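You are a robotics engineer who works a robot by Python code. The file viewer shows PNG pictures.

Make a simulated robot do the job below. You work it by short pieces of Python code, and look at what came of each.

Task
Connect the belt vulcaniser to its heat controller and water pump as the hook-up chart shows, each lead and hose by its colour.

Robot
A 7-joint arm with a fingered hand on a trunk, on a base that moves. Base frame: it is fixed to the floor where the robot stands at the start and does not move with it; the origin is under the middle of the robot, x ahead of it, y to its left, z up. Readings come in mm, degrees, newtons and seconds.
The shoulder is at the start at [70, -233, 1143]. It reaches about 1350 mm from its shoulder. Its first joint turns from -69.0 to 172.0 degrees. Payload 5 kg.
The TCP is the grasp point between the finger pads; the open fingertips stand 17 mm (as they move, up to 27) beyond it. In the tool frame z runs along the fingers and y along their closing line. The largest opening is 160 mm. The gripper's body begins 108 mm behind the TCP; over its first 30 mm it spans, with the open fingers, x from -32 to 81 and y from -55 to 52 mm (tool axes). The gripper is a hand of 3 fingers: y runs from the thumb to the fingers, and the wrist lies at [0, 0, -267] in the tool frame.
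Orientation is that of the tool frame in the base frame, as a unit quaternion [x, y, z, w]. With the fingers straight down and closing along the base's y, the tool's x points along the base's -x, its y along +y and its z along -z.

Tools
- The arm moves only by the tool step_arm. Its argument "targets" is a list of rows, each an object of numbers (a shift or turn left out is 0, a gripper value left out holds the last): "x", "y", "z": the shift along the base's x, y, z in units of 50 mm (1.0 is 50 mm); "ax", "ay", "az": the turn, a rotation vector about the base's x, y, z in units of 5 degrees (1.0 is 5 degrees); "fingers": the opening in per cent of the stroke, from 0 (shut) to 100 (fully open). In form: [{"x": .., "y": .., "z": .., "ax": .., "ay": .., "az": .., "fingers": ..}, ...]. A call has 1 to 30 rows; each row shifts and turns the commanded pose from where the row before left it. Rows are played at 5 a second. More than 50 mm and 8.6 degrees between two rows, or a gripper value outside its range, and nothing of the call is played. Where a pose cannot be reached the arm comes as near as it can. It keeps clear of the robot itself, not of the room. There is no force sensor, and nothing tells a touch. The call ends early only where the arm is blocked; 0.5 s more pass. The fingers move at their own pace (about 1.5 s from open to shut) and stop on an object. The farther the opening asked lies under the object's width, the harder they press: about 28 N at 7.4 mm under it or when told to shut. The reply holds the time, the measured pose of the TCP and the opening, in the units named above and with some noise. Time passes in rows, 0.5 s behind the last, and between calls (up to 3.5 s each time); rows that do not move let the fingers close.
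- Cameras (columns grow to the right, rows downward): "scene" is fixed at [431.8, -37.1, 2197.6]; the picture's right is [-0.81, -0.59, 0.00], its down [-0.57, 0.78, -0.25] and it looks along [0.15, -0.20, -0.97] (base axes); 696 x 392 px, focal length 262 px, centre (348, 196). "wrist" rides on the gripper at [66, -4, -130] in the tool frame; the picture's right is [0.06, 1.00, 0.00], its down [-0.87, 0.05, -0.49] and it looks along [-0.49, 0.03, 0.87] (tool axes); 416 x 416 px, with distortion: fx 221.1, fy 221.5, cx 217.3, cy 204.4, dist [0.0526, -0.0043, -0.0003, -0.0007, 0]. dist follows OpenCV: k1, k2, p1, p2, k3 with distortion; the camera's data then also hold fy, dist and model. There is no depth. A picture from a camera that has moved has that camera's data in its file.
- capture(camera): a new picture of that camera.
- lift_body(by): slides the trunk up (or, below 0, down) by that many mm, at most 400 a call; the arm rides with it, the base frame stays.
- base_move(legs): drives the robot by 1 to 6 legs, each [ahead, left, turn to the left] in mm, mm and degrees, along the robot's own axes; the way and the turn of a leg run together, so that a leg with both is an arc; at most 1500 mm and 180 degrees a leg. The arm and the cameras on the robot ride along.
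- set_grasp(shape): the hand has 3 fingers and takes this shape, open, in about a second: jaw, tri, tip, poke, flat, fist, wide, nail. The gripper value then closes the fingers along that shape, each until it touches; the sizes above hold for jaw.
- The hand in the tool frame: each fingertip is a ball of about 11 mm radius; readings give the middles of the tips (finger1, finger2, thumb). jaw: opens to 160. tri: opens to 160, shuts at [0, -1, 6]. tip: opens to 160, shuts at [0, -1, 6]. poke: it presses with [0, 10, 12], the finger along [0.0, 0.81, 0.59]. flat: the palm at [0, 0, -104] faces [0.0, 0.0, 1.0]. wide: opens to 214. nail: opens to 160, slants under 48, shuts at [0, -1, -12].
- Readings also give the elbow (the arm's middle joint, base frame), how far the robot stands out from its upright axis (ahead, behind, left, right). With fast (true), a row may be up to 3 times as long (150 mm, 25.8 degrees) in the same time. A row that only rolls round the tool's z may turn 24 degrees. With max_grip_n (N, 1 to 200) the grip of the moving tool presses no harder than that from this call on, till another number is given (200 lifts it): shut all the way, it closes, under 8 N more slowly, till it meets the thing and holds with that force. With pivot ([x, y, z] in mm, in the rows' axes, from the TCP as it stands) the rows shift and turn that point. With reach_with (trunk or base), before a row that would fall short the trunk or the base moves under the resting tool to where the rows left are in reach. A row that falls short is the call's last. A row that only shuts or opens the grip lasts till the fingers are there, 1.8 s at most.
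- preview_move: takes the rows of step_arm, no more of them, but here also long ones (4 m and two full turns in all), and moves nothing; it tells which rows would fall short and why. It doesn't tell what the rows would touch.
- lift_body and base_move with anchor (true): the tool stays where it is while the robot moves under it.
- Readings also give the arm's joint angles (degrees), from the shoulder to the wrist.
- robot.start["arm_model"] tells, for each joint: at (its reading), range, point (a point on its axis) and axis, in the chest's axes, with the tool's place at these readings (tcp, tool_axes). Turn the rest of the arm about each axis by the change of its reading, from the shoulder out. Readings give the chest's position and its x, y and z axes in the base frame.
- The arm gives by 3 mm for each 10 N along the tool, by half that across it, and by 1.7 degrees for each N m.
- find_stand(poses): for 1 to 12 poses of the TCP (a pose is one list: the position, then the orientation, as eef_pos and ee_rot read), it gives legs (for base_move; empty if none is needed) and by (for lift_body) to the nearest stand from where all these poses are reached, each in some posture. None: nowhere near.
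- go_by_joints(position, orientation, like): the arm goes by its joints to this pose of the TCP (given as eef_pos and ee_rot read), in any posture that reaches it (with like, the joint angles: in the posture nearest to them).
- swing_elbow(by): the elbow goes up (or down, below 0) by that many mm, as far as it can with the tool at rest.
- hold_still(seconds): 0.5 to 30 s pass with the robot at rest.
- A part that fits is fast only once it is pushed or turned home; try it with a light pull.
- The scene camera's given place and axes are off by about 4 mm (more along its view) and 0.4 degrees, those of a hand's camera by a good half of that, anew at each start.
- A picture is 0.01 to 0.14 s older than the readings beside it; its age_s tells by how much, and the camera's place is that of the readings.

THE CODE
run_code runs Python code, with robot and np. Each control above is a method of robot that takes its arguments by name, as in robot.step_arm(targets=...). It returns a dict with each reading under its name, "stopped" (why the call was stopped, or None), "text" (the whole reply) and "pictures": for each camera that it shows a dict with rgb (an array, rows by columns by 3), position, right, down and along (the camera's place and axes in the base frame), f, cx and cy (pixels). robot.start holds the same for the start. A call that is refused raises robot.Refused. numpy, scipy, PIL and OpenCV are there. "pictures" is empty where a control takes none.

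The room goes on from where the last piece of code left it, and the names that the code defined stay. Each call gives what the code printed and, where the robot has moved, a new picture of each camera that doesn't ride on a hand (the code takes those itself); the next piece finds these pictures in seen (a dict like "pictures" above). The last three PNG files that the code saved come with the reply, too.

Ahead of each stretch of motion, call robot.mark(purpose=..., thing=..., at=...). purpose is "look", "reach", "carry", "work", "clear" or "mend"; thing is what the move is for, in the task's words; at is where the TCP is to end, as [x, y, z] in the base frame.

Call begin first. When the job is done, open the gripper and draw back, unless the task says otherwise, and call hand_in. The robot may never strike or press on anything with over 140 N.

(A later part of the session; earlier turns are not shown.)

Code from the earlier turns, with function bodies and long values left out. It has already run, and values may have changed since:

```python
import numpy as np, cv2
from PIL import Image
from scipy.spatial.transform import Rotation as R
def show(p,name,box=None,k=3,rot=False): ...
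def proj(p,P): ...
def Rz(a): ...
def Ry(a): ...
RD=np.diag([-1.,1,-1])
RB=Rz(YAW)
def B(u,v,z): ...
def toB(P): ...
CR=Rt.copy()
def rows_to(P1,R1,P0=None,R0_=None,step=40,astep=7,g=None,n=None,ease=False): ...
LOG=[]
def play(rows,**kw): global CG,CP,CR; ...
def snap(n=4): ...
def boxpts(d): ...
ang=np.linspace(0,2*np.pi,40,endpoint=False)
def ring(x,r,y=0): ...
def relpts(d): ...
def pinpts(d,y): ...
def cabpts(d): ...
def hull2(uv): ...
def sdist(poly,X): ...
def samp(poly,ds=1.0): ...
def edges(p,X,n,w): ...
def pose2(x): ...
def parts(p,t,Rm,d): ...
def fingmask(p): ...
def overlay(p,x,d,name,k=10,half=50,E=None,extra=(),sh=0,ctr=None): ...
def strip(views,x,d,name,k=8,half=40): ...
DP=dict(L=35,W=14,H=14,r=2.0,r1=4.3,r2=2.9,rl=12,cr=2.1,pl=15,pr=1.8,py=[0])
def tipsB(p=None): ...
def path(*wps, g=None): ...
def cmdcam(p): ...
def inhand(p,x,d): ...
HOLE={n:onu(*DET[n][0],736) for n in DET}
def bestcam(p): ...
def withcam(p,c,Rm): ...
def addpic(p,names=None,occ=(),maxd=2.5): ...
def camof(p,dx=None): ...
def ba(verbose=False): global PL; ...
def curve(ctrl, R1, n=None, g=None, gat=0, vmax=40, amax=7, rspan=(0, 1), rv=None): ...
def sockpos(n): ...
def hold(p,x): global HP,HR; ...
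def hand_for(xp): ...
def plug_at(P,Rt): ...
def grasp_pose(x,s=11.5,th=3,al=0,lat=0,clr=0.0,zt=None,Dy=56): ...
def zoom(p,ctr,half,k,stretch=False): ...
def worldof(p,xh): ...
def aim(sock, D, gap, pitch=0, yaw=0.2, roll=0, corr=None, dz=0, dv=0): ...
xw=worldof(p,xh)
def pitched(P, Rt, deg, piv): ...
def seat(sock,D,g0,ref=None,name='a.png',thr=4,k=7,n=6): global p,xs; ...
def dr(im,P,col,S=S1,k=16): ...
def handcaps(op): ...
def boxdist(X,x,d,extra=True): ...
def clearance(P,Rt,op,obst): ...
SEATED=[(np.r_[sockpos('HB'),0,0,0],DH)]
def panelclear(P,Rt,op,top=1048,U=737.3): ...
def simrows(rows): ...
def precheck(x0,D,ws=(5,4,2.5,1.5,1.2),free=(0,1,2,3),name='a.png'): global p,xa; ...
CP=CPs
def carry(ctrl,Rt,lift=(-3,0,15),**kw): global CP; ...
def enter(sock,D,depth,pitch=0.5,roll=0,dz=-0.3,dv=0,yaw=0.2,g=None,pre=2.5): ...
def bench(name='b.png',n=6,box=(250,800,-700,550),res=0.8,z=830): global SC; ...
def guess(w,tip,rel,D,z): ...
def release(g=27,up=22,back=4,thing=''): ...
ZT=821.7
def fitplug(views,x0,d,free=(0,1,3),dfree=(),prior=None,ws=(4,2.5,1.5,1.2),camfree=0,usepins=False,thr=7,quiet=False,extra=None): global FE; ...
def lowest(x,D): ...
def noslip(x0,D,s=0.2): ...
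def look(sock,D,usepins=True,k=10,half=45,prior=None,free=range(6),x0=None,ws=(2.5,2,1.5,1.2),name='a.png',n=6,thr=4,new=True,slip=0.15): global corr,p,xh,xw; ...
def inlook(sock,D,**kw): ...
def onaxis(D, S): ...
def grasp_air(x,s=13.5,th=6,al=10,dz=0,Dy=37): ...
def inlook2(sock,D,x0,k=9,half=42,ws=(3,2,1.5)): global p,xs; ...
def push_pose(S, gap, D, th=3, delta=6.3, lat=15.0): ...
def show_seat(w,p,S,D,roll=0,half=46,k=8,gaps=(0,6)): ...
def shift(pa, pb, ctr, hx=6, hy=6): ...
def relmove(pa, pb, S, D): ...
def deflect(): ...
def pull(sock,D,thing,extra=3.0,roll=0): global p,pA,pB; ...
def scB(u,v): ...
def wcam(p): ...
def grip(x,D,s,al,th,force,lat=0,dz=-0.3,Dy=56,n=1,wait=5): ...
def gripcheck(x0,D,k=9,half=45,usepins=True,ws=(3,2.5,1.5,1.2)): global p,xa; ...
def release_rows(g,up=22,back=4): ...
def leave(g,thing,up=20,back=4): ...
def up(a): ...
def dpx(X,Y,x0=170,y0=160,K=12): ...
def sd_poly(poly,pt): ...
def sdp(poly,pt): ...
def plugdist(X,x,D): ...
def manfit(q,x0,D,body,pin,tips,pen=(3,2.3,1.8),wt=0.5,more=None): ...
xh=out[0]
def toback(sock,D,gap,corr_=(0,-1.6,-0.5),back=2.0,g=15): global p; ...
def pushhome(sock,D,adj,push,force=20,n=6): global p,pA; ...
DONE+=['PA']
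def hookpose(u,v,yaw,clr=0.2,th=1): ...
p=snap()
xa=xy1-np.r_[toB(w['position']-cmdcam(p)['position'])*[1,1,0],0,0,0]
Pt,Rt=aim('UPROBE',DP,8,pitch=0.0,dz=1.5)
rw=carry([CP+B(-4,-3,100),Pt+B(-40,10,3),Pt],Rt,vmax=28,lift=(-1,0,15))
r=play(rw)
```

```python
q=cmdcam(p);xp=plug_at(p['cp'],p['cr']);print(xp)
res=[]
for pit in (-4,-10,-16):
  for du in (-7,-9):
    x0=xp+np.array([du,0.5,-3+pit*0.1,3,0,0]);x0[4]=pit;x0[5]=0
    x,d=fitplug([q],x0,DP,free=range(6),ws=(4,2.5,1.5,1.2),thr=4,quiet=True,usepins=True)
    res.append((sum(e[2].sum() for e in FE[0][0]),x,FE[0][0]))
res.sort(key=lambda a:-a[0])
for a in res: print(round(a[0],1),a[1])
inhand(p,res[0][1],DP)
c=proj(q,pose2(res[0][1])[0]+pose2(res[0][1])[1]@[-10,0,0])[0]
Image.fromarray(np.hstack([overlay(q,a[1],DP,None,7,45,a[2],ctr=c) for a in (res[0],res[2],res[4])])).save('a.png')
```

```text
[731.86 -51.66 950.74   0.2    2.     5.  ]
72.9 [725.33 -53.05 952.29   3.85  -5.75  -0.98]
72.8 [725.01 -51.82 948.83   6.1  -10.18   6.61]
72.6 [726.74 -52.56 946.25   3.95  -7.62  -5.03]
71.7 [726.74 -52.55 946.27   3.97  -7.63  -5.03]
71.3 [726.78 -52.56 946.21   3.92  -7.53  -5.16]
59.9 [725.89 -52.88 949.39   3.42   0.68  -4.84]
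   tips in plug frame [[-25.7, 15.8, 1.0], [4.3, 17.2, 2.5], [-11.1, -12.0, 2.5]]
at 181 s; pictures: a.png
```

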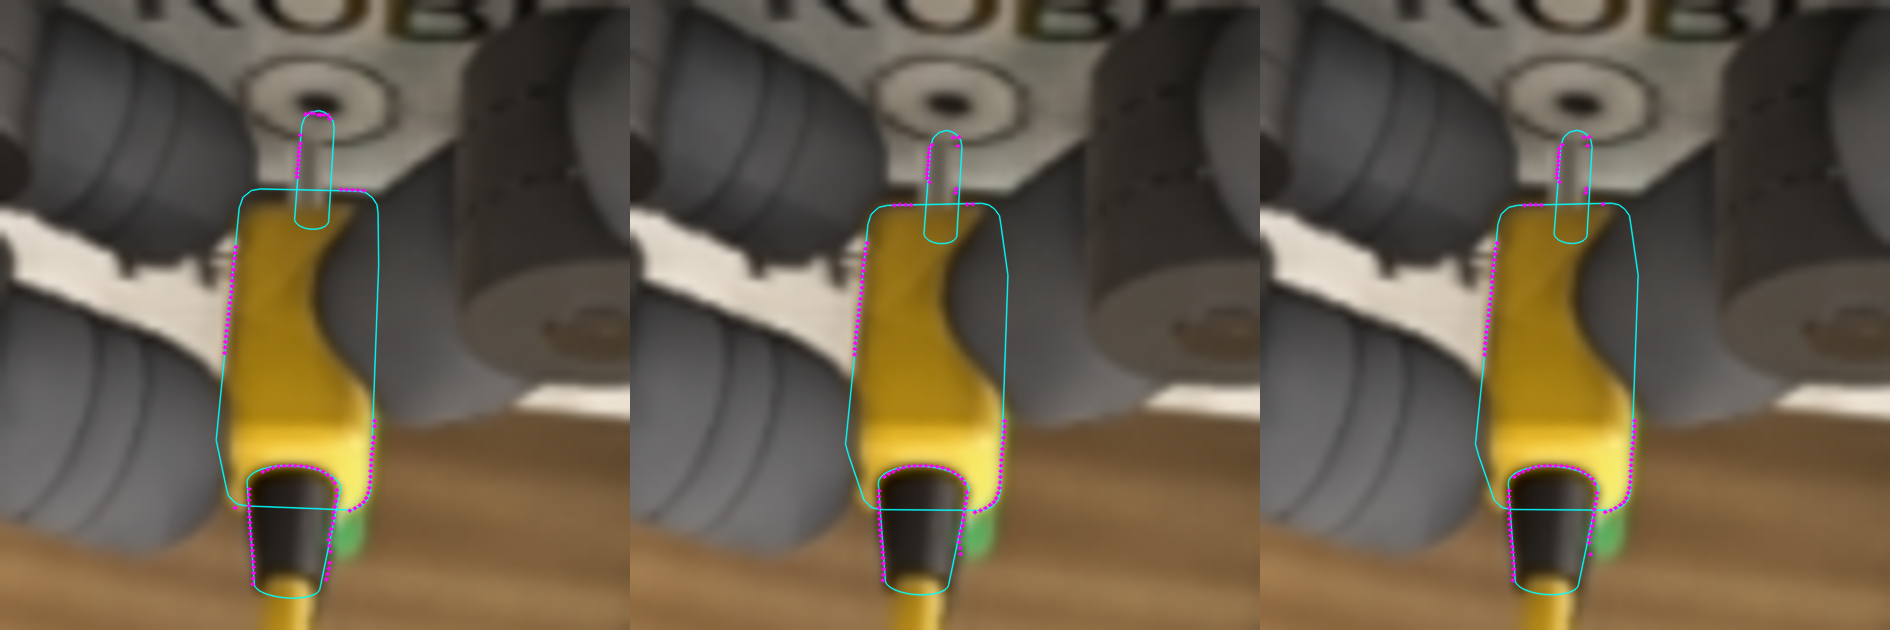

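```python
hold(p,res[2][1])
Rt=RB@Rz(5)@Ry(-1)@RD
Pt=B(627,0,838.5);print(plug_at(Pt,Rt))
robot.mark(purpose='mend',thing='yellow lead plug pushed back in the grip',at=Pt.tolist())
r=play(curve([CP+B(-45,3,2),Pt+B(-14,-6,110),Pt+B(-10,-2,25),Pt],Rt,vmax=26)+[dict(fingers=15),{}])
p=snap();show(p,'a.png',rot=True)
```

```text
[639.43  -0.78 824.78   4.81  -5.43  -7.55]
t 184.3 stopped None B [627.09   0.52 836.8 ] w 20.8 q [75.1, 41.9, -107.7, 91.9, -62.2, -13.0, 54.2] elbB [ 444. -332. 1403.]
   err B [ 0.09  0.52 -1.7 ] rot [-0.16  0.27  0.17] chest [-80.1, 182.7, 1524.0]
   cam in tool(meas) [  67.39   -4.96 -129.84]  (cmd) [  66.62   -4.36 -128.48]
at 184 s; pictures: scene, a.png
```

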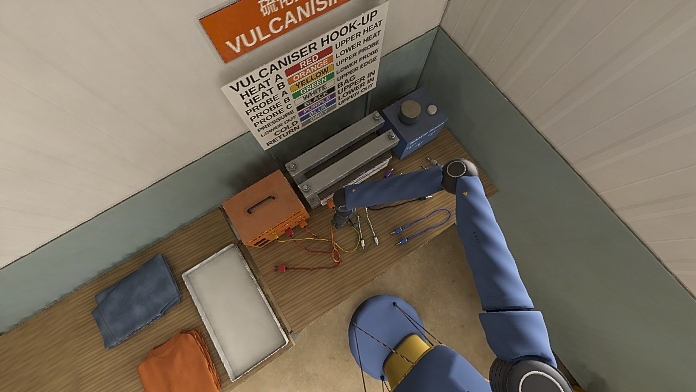

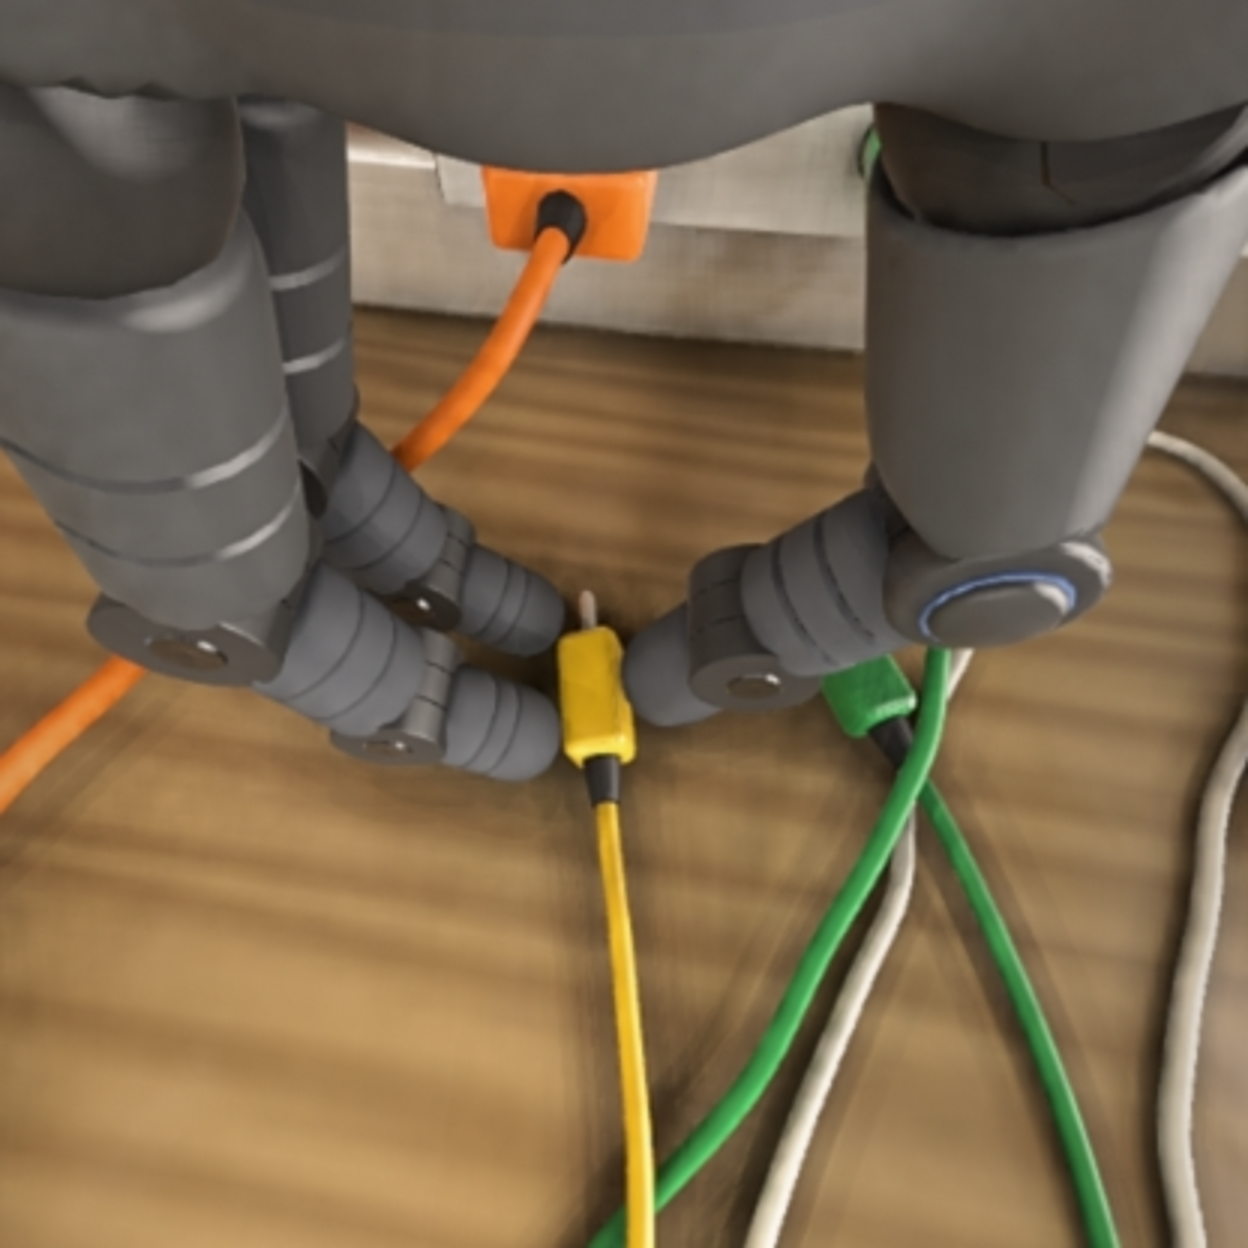

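```python
p=snap(5);q=cmdcam(p);print(p['r']['fingertips'])
g1=guess(q,(586,592),(604,800),DP,830)
dz_=(bestcam(p)[0]-q['position'])[2]
xa,d=fitplug([q],g1,DP,free=range(6),ws=(5,4,2.5,1.5,1.2),usepins=True,extra=lambda x:np.array([(lowest(x,DP)-(ZT-dz_))/0.5]));inhand(p,xa,DP);overlay(q,xa,DP,'a.png',7,60,FE[0][0]);print(dz_)
```

```text
cam in tool(meas) [  67.39   -4.96 -129.84]  (cmd) [  66.62   -4.36 -128.48]
[[15.2, 17.1, 5.3], [-14.3, 19.2, 4.3], [-0.3, -18.5, 2.7]]
   len 52.7
fit [636.66   2.2  831.92  13.25   1.58 -14.65] {} rms 0.18 n 180 sd [0.22 0.08 0.43 0.23 0.77 0.96]
   tips in plug frame [[-22.4, 18.1, 6.4], [7.1, 15.9, 6.6], [-12.1, -18.8, -0.5]]
-1.5529365513585844
at 184 s; pictures: a.png
```

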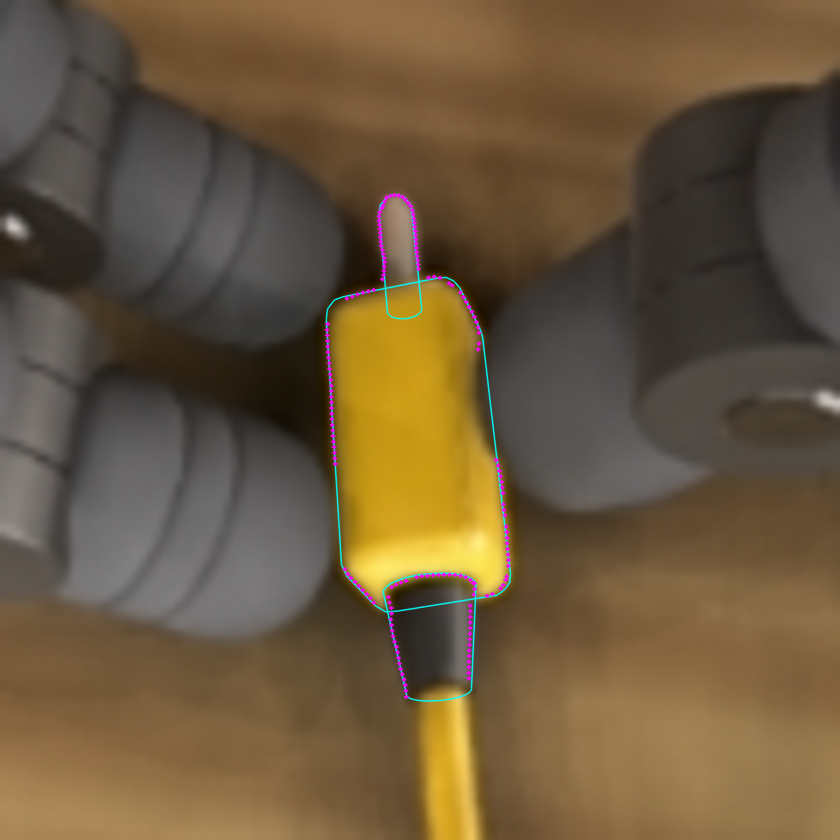

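```python
g1=np.array([xa[0],xa[1],828.6,xa[3],0,0]);Pg,Rg=grasp_pose(g1,s=4.0,al=4,th=1,clr=-2.2,Dy=33);Pg[2]=CP[2]+3.0
robot.mark(purpose='mend',thing='yellow lead plug, new grip',at=Pg.tolist())
r=play(rows_to(CP+B(0,0,4),CR,n=1)+curve([Pg],Rg,vmax=6,amax=5))
precheck(g1,DP,free=(0,1,2,3,4,5))
```

```text
t 186.0 stopped None B [619.56  -1.06 846.1 ] w 24.4 q [76.3, 42.8, -108.8, 93.8, -61.7, -12.6, 43.0] elbB [ 443. -339. 1409.]
   err B [0.36 1.39 0.6 ] rot [0.18 0.14 0.  ] chest [-80.1, 182.6, 1524.0]
   cam in tool(meas) [  67.92   -3.93 -129.11]  (cmd) [  66.97   -3.18 -129.78]
fit [639.05   0.68 826.25  16.68   3.31   7.66] {} rms 0.2 n 142 sd [0.6  0.22 0.99 0.31 1.63 1.14]
   tips in plug frame [[-33.9, 25.7, 11.0], [-4.5, 27.5, 10.2], [-18.3, -18.3, 17.7]]
at 186 s; pictures: scene, a.png
```

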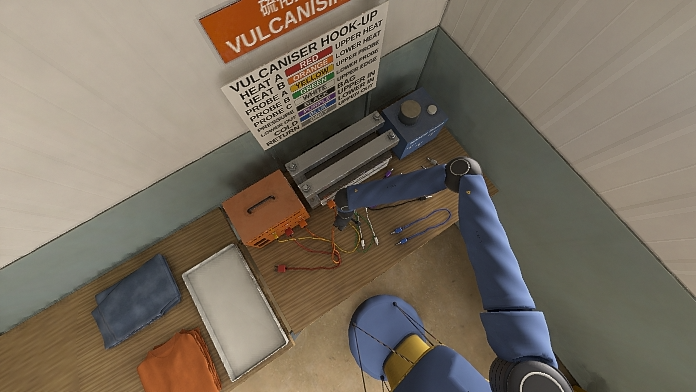

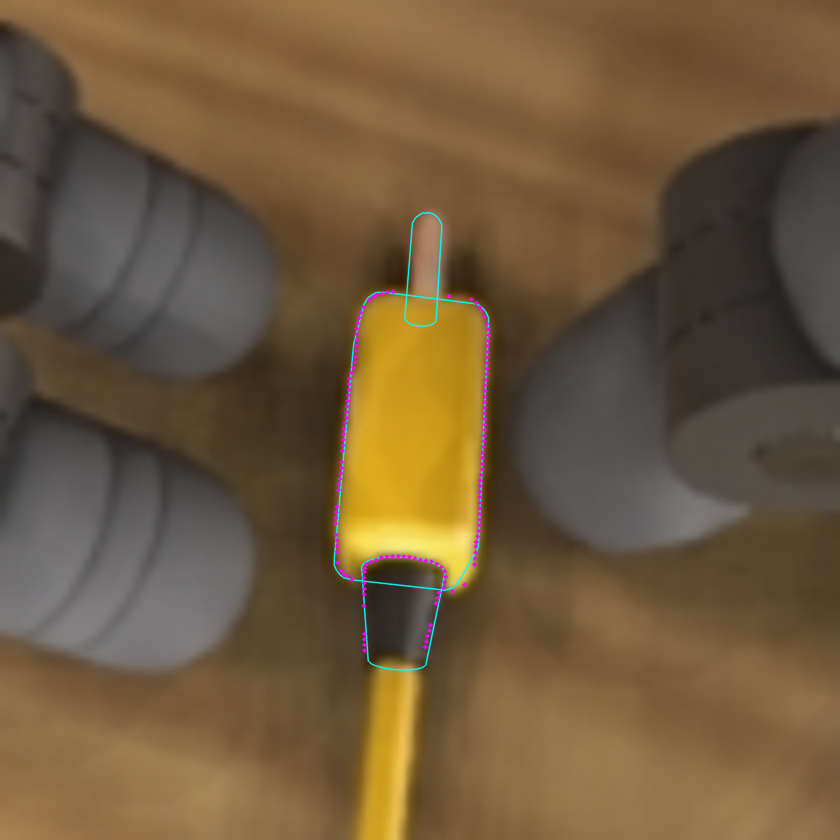

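```python
def flatfit(g,D,ws=(4,2.5,1.5,1.2)):
    w=wcam(p);x,d=fitplug([w],[g[0],g[1],ZT+D['H0']/2,g[3],0,0],D,free=(0,1,3),ws=ws,usepins=True)
    return x-np.r_[toB(w['position']-cmdcam(p)['position'])*[1,1,0],0,0,0]
xa=flatfit(xa+[-1,1,0,0,0,0],DP)
Pg,Rg=grasp_pose(xa,s=4.2,al=4,th=1,clr=-1.5,Dy=33);print(toB(Pg-CP))
r=play(curve([Pg],Rg,vmax=6))
precheck(xa,DP);print(p['r']['fingertips'])
```

```text
fit [637.25   1.27 828.6   16.17   0.     0.  ] {} rms 0.19 n 187 sd [0.11 0.08 0.22]
[ 0.45 -2.58 -8.22]
t 186.7 stopped None B [619.    -2.13 838.2 ] w 24.6 q [76.0, 42.6, -109.3, 93.4, -61.0, -12.8, 40.1] elbB [ 442. -337. 1407.]
   err B [-0.64  2.91  0.92] rot [ 0.08 -0.01 -0.17] chest [-80.6, 183.1, 1524.2]
   cam in tool(meas) [  66.83   -3.95 -129.32]  (cmd) [  66.51   -0.97 -130.2 ]
fit [637.63  -1.85 827.62  16.19   0.     0.  ] {} rms 0.2 n 150 sd [0.31 0.15 0.61 0.27]
   tips in plug frame [[-34.7, 23.0, 3.1], [-5.0, 25.1, 4.4], [-16.0, -21.1, 4.4]]
[[15.1, 22.1, 6.3], [-14.6, 22.2, 5.5], [-0.5, -23.2, 5.3]]
at 187 s; pictures: scene, a.png
```

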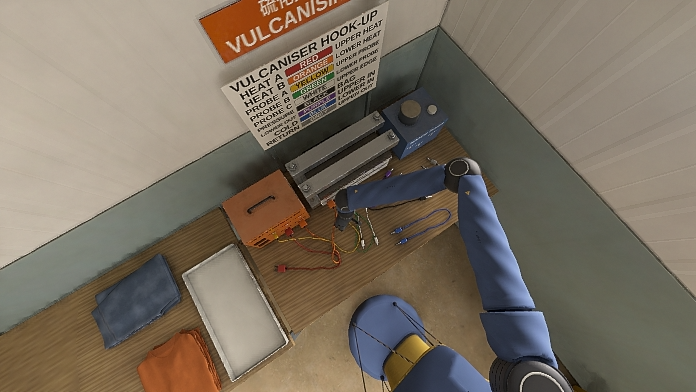

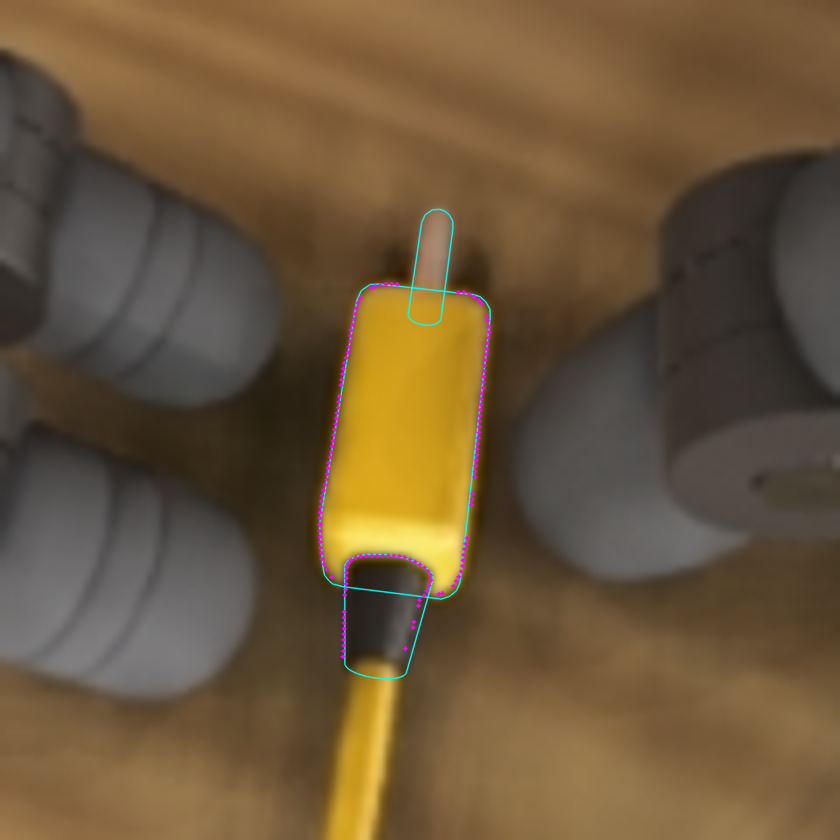

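```python
grip(xa,DP,s=4.0,al=4,th=1,force=9,dz=-0.5,Dy=33,wait=4,lat=0.6)
gripcheck(xa,DP)
```

```text
adjust [ 0.63 -1.78 -0.5 ] 0.0
t 188.2 stopped None B [620.8   -5.19 837.7 ] w 11.9 q [76.0, 42.7, -109.3, 93.3, -61.0, -12.9, 39.9] elbB [ 440. -338. 1406.]
   err B [0.54 1.63 0.92] rot [-0.02 -0.05 -0.19] chest [-80.3, 182.7, 1524.0]
[[14.8, 14.4, 5.2], [-14.9, 14.1, 5.3], [-0.8, -15.7, 4.3]]
   cam in tool(meas) [  66.42   -3.21 -130.81]  (cmd) [  65.43   -1.55 -131.68]
fit [638.44  -3.1  828.36  10.34   1.02  -4.33] {} rms 0.16 n 115 sd [0.19 0.12 0.43 0.29 0.82 1.23]
   tips in plug frame [[-35.4, 11.0, 4.4], [-6.1, 15.7, 4.7], [-14.9, -16.0, 3.2]]
at 189 s; pictures: scene, a.png
```

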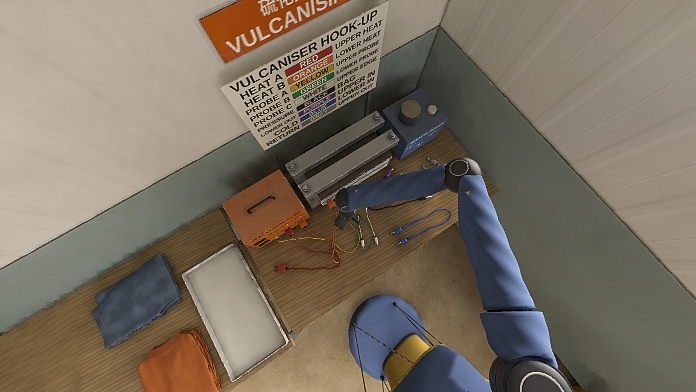

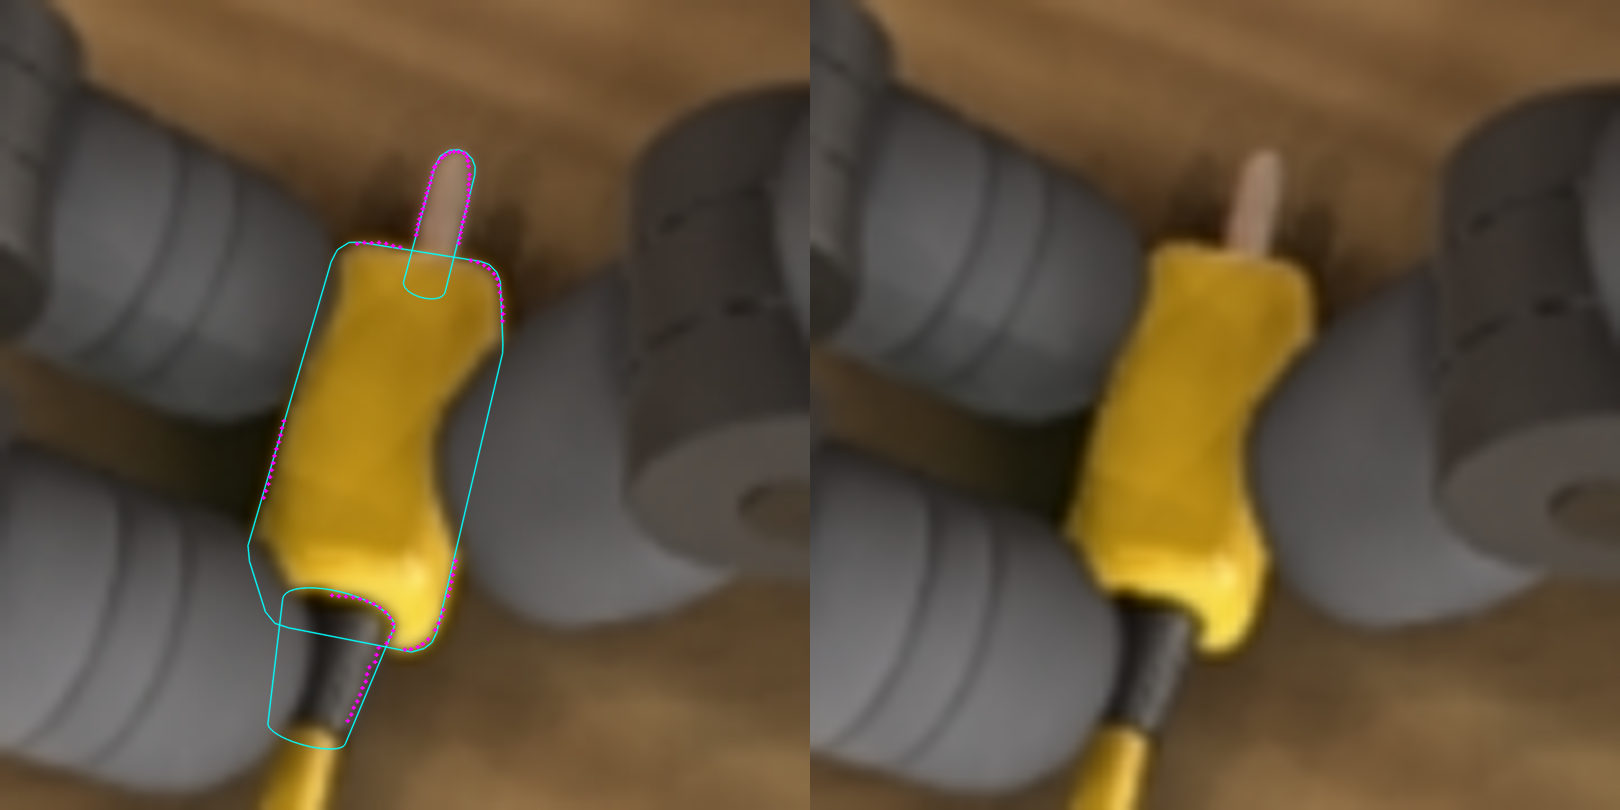

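```python
Pt,Rt=aim('UPROBE',DP,7,pitch=0.0,dz=0.3,dv=-1.2)
rw=carry([CP+B(-4,-3,110),Pt+B(-55,6,0),Pt+B(-25,0,0),Pt],Rt,vmax=28,lift=(-1,0,15))
robot.mark(purpose='carry',thing='yellow lead plug to UPPER PROBE',at=Pt.tolist())
r=play(rw);print(r['fingertips'])
look('UPROBE',DP,usepins=False)
```

```text
t 191.3 stopped None B [699.32 -51.1  962.  ] w 10.4 q [84.0, 47.5, -105.3, 89.8, -67.1, -1.6, 42.8] elbB [ 432. -378. 1473.]
   err B [0.38 2.42 1.1 ] rot [-0.21  0.18 -0.26] chest [-81.2, 182.5, 1524.0]
[[14.5, 15.5, 6.0], [-14.9, 14.1, 5.3], [-0.8, -15.7, 4.3]]
   cam in tool(meas) [  67.4    -4.77 -129.01]  (cmd) [  66.16   -1.64 -130.16]
fit [717.56 -52.   952.25   1.63   2.9    4.38] {} rms 0.22 n 78 sd [0.19 0.22 0.37 0.62 1.33 1.39]
   tips in plug frame [[-35.0, 13.0, 4.5], [-5.7, 15.8, 3.7], [-15.4, -15.7, 5.2]]
   moved in hand [0.23 0.39 0.04 1.43 2.9  4.38] tip [0.21 0.73 0.73]
plane [737.68  -3.8 ] chi 0.35
   holes seen ['UPROBE'] [ 0.19  0.03  0.14  0.   -0.04  0.01]
   world plug [717.8  -49.85 952.76   1.52   2.69   4.2 ] tip-sock [-6.49  1.67  1.48] face-sock [-20.07   1.3    0.84]
at 191 s; pictures: scene, a.png
```

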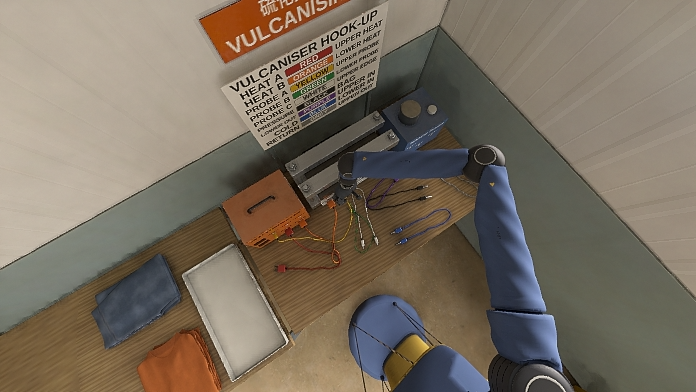

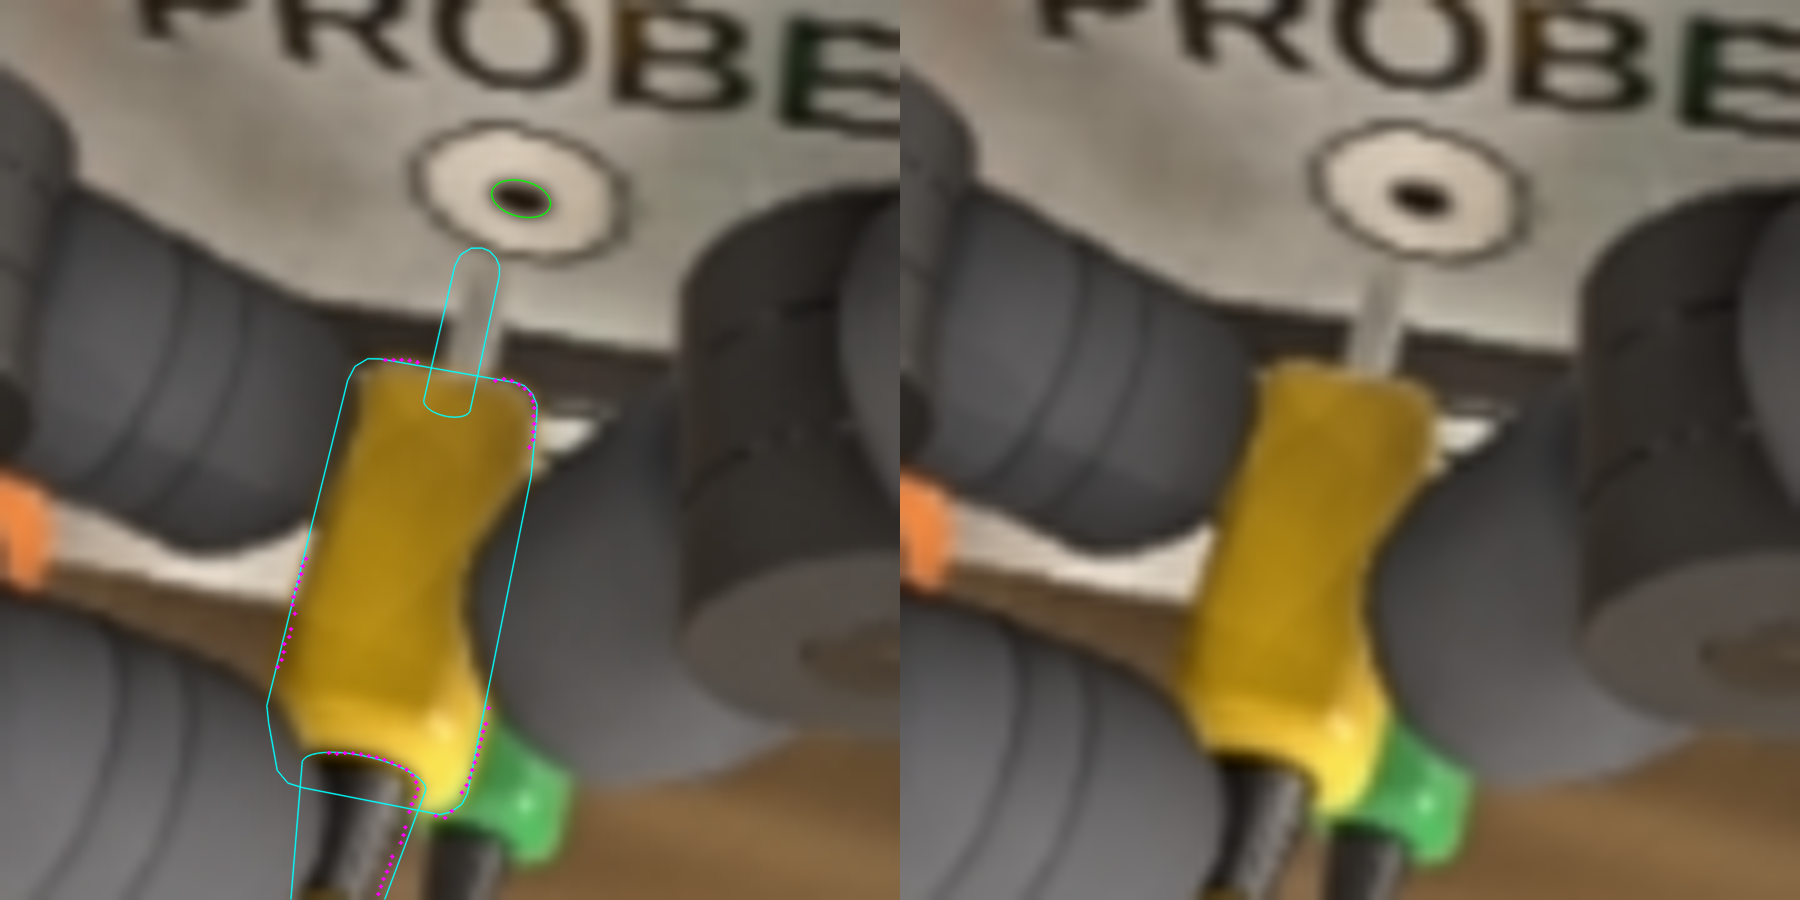

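```python
p=snap(12);q=cmdcam(p);xp=plug_at(p['cp'],p['cr'])
c=proj(q,pose2(xp)[0]+pose2(xp)[1]@[6,0,0])[0]
def strch(p,lo,hi):
    q=dict(p);q['f32']=((p['f32']-lo)/(hi-lo)*255).clip(0,255);q['rgb']=q['f32'].astype(np.uint8);return q
pg=[l for l in LOG if abs(toB(l['cp'])[2]-836.8)<1.5][-1]
a=overlay(strch(q,60,220),xp,DP,None,16,24,None,ctr=c);b=zoom(strch(p,60,220),c,24,16);cc=zoom(strch(pg,30,200),c,24,16)
Image.fromarray(np.hstack([a,b,cc])).save('a.png');print(c)
```

```text
cam in tool(meas) [  67.4    -4.77 -129.01]  (cmd) [  66.16   -1.64 -130.16]
[210.54 217.24]
at 191 s; pictures: none, as the robot has not moved
```

```python
Image.fromarray(np.hstack([a,b,cc])).save('e.png')
```

```text
at 191 s; pictures: none, as the robot has not moved
```

```python
Image.fromarray(np.hstack([a,b,cc])).resize((1920,640),Image.BICUBIC).save('a.png')
```

```text
at 191 s; pictures: a.png
```

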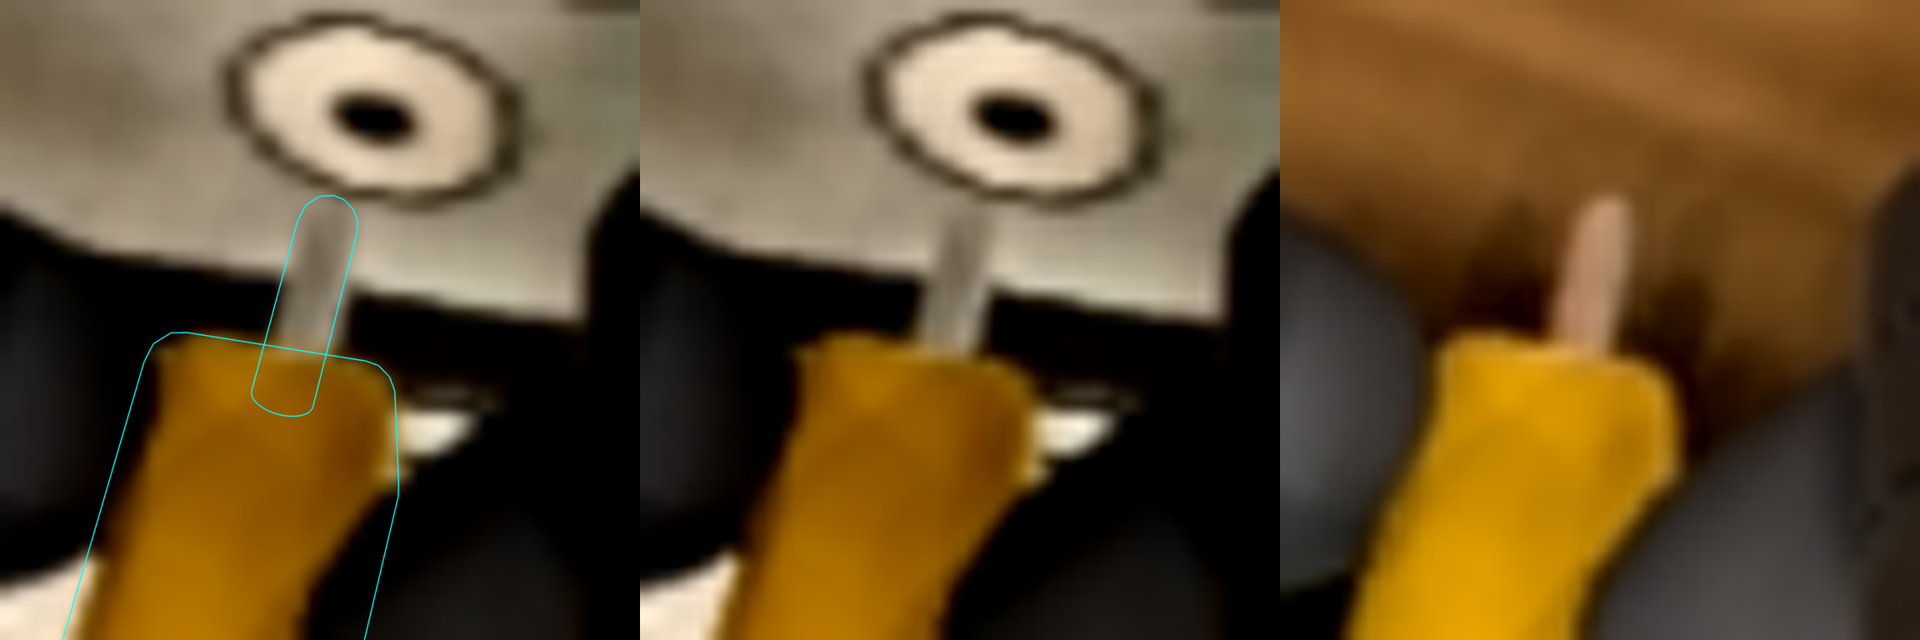

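```python
def relook(sock,D,x=None,half=24,k=13,st_=(40,220),new=True):
    # the plug is taken as it was in the hand; only the hand's place is measured anew
    global p,xh,xw,corr
    if new: p=snap(8)
    q=cmdcam(p);xh=plug_at(p['cp'],p['cr']) if x is None else x;t,Rm=pose2(xh);pa=parts(q,t,Rm,D)
    addpic(p,[n_ for n_ in HOLE if n_ not in DONE],occ=[pa['body'],pa['rel'],pa['cab']]+pa['pins'])
    if p['obs']: ba()
    w=camof(p);xw=worldof(p,xh);tw,Rw=pose2(xw);corr=(xw-xh)*np.array([1,1,1,0,0,0]);S=sockpos(sock)
    print('   holes',list(p['obs']),'corr',corr[:3],'tip-sock',toB(tw+Rw@[D['pl'],0,0])-S,xw[3:])
    ex=[proj(w,B(*(S+[0,y,0]))+np.stack([0*ang,np.cos(ang),np.sin(ang)],-1)@RB.T*(D['pr']+0.6)) for y in D['py']]
    c=proj(q,t+Rm@np.array([D['pl']*0.45,0,0]))[0]
    Image.fromarray(np.hstack([overlay(strch(q,*st_),xh,D,None,k,half,None,extra=ex,ctr=c),zoom(strch(p,*st_),c,half,k)])).save('a.png')
def near(sock,D,gap,dz=0,dv=0,keep=True,pitch=0.3,roll=0,yaw=0.2,vs=3.0):
    hold(p,xh)
    if keep: yaw,pitch,roll=xh[3:]
    P1,R1=aim(sock,D,gap,pitch=pitch,roll=roll,corr=corr,dz=dz,dv=dv,yaw=yaw);print('   move',toB(P1-CP))
    n1=max(2,int(np.ceil(np.linalg.norm(P1-CP)/vs)),int(np.ceil(np.degrees(R.from_matrix(R1@CR.T).magnitude())/3)))
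    r=play(rows_to(P1,R1,n=n1));print(r['fingertips'])
relook('UPROBE',DP,xp+[0,-0.1,-0.5,0,0,0],new=False)
robot.mark(purpose='work',thing='yellow lead plug into UPPER PROBE',at=(CP+B(15,0,0)).tolist())
near('UPROBE',DP,1.5,dz=0.3)
relook('UPROBE',DP)
```

```text
plane [737.64  -3.65] chi 0.35
   holes ['UPROBE'] corr [0.21 2.14 0.49] tip-sock [-6.69  0.84  0.22] [ 0.09 -0.2  -0.18]
   move [ 5.19 -0.87  0.03]
t 192.3 stopped None B [703.05 -52.46 961.3 ] w 10.4 q [84.0, 47.3, -105.3, 89.0, -67.0, -1.4, 42.3] elbB [ 432. -375. 1472.]
   err B [-1.08  1.92  0.37] rot [-0.21  0.18 -0.26] chest [-81.2, 182.5, 1524.0]
[[14.5, 15.5, 6.0], [-14.9, 14.1, 5.3], [-0.8, -15.7, 4.3]]
   cam in tool(meas) [  66.42   -5.6  -128.96]  (cmd) [  66.72   -2.77 -129.42]
   holes [] corr [-0.76  1.18 -0.37] tip-sock [-2.47 -1.01 -0.61] [ 0.01 -0.18 -0.16]
at 192 s; pictures: scene, a.png
```

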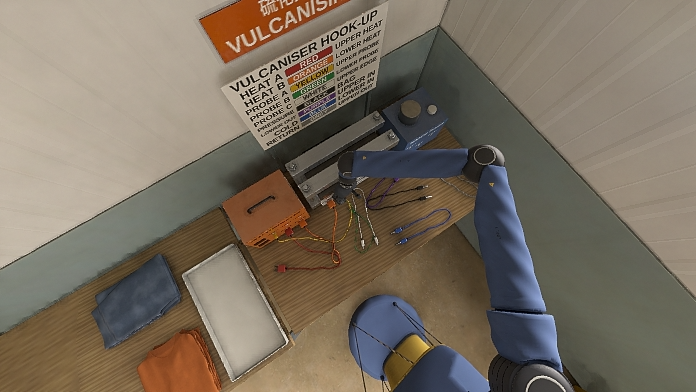

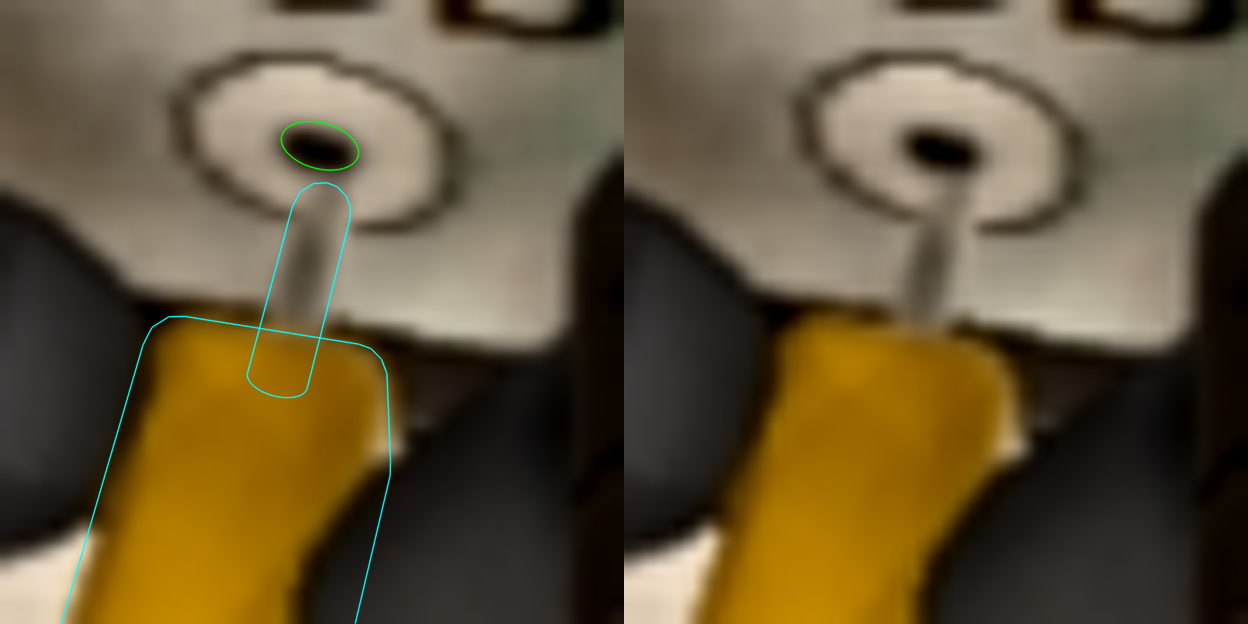

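```python
r=play(rows_to(CP+B(1.2,0.8,0.6),CR,n=1)+rows_to(CP+B(4.5,0,0),CR,n=2))
relook('UPROBE',DP)
```

```text
t 193.4 stopped None B [708.23 -51.46 962.5 ] w 10.3 q [84.1, 46.9, -105.2, 88.2, -67.2, -1.0, 41.9] elbB [ 437. -371. 1473.]
   err B [-1.6   2.12  0.97] rot [-0.21  0.18 -0.26] chest [-81.6, 182.7, 1524.0]
   cam in tool(meas) [  65.99   -4.51 -130.28]  (cmd) [  66.75   -1.34 -131.32]
   holes [] corr [-1.2   1.87  0.89] tip-sock [2.79 0.49 1.26] [ 0.06 -0.19 -0.2 ]
at 193 s; pictures: scene, a.png
```

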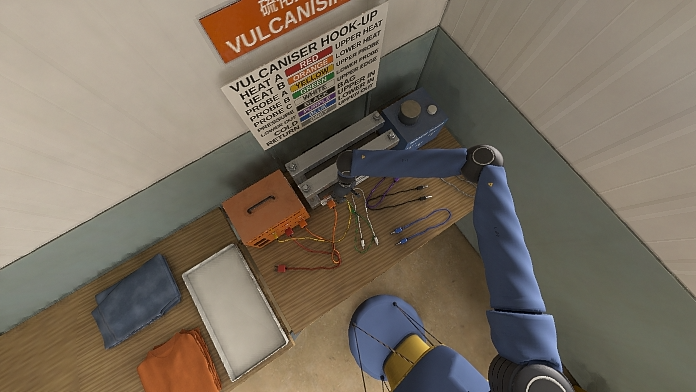

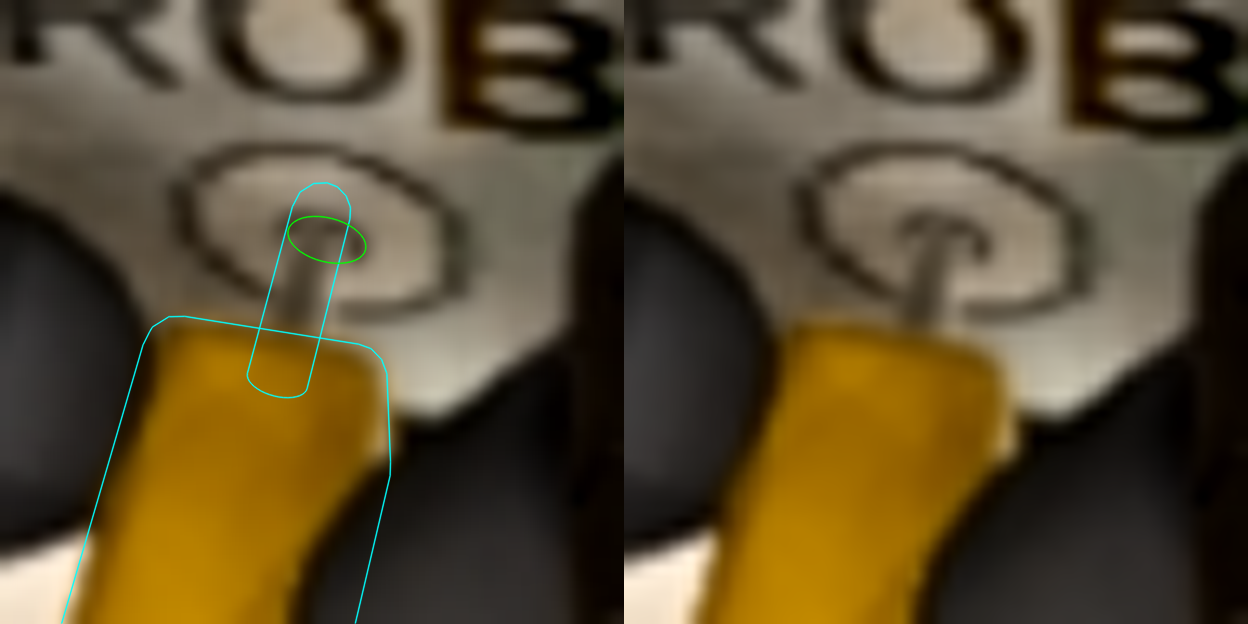

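```python
r=play(rows_to(CP+B(8,-0.3,-0.8),CR,n=3));print(r['fingertips'])
inlook2('UPROBE',DP,[*(sockpos('UPROBE')+[-5.5,0,0]),0.2,0.3,1]);print(deflect())
```

```text
t 194.3 stopped None B [713.57 -51.99 962.6 ] w 9.5 q [84.0, 46.4, -105.1, 87.0, -67.3, -0.6, 41.2] elbB [ 437. -368. 1472.]
   err B [-4.26  1.88  1.87] rot [-0.24  0.29 -0.14] chest [-83.6, 183.1, 1524.5]
[[14.5, 15.5, 6.0], [-14.9, 14.1, 5.3], [-0.2, -14.7, 3.7]]
   cam in tool(meas) [  65.5   -5.4 -128.4]  (cmd) [  68.65   -2.04 -130.49]
fit [733.46 -51.09 951.25  -0.73   5.65   0.08] {} rms 0.24 n 79 sd [0.35 0.2  0.33 0.55 1.82 1.77]
   holes [] face-sock [-4.37  0.08 -0.68]
   tips [[-36.2, 11.8, 10.0], [-7.1, 15.8, 7.9], [-16.3, -15.3, 8.2]]
-2.859810879366457
at 194 s; pictures: scene, a.png
```

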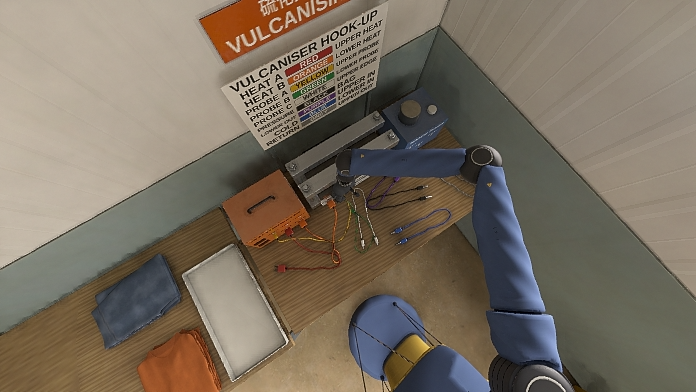

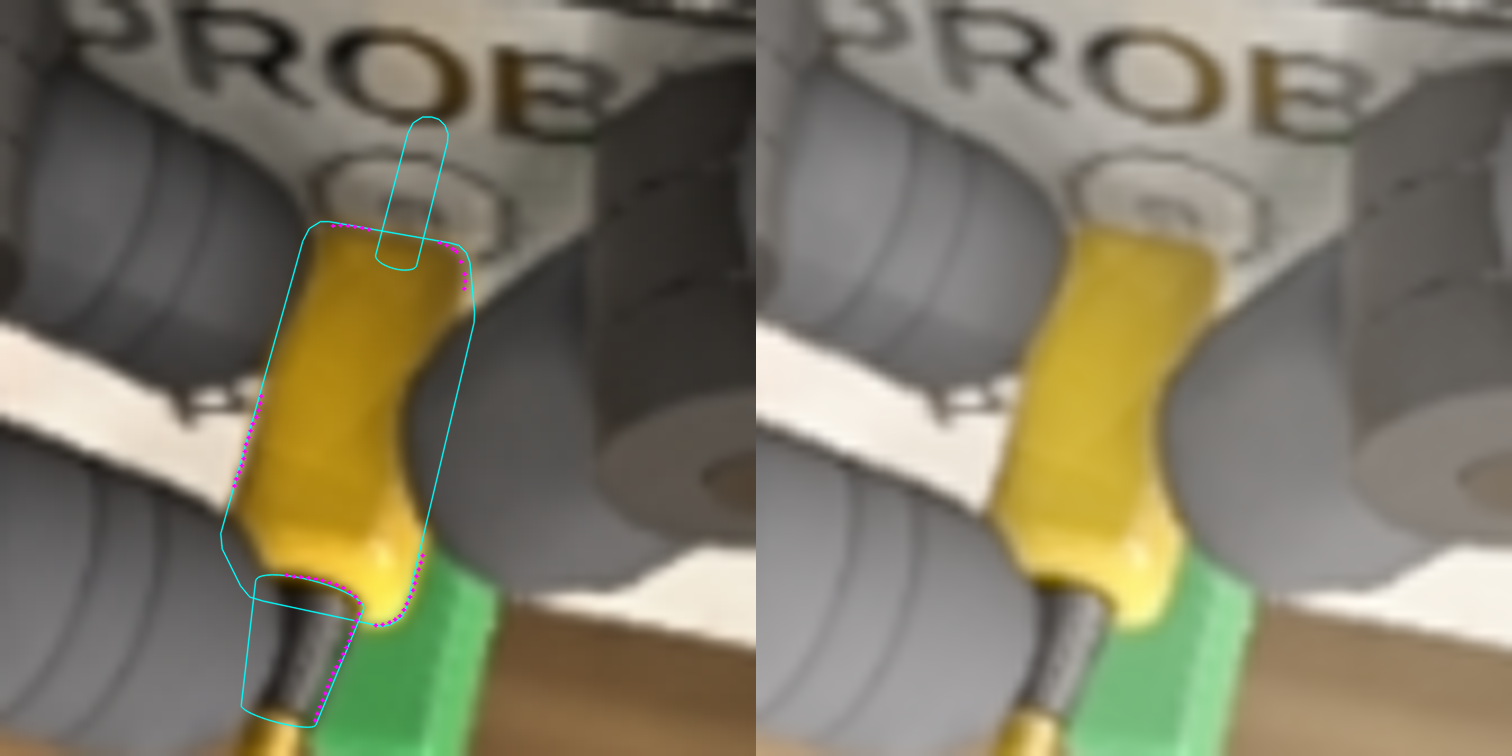

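```python
S=sockpos('UPROBE');Pq,Rq=push_pose(S,5,DP)
robot.mark(purpose='work',thing='yellow lead plug home in UPPER PROBE',at=(Pq+B(7,0,0)).tolist())
toback('UPROBE',DP,5,corr_=(2.2,-1.8,-1.3))
```

```text
t 196.3 stopped None B [689.42 -55.71 955.8 ] w 24.1 q [85.4, 46.9, -108.7, 93.0, -66.4, -6.8, 27.3] elbB [ 435. -373. 1486.]
   err B [-0.95  1.25  0.09] rot [ 0.17  0.17 -0.08] chest [-80.7, 182.2, 1527.4]
   cam in tool(meas) [  64.7    -4.34 -130.65]  (cmd) [  64.76   -3.21 -130.86]
plane [737.66  -3.7 ] chi 0.35
fit [733.16 -51.34 951.12   0.38   2.69   2.75] {} rms 0.26 n 162 sd [0.49 0.15 0.43 0.4  1.17 1.08]
   holes ['UH1'] face-sock [-4.69 -0.16 -0.79]
   tips [[-67.1, 7.5, 0.6], [-41.2, 22.6, 0.4], [-32.3, -24.6, 1.6]]
at 197 s; pictures: scene, a.png
```

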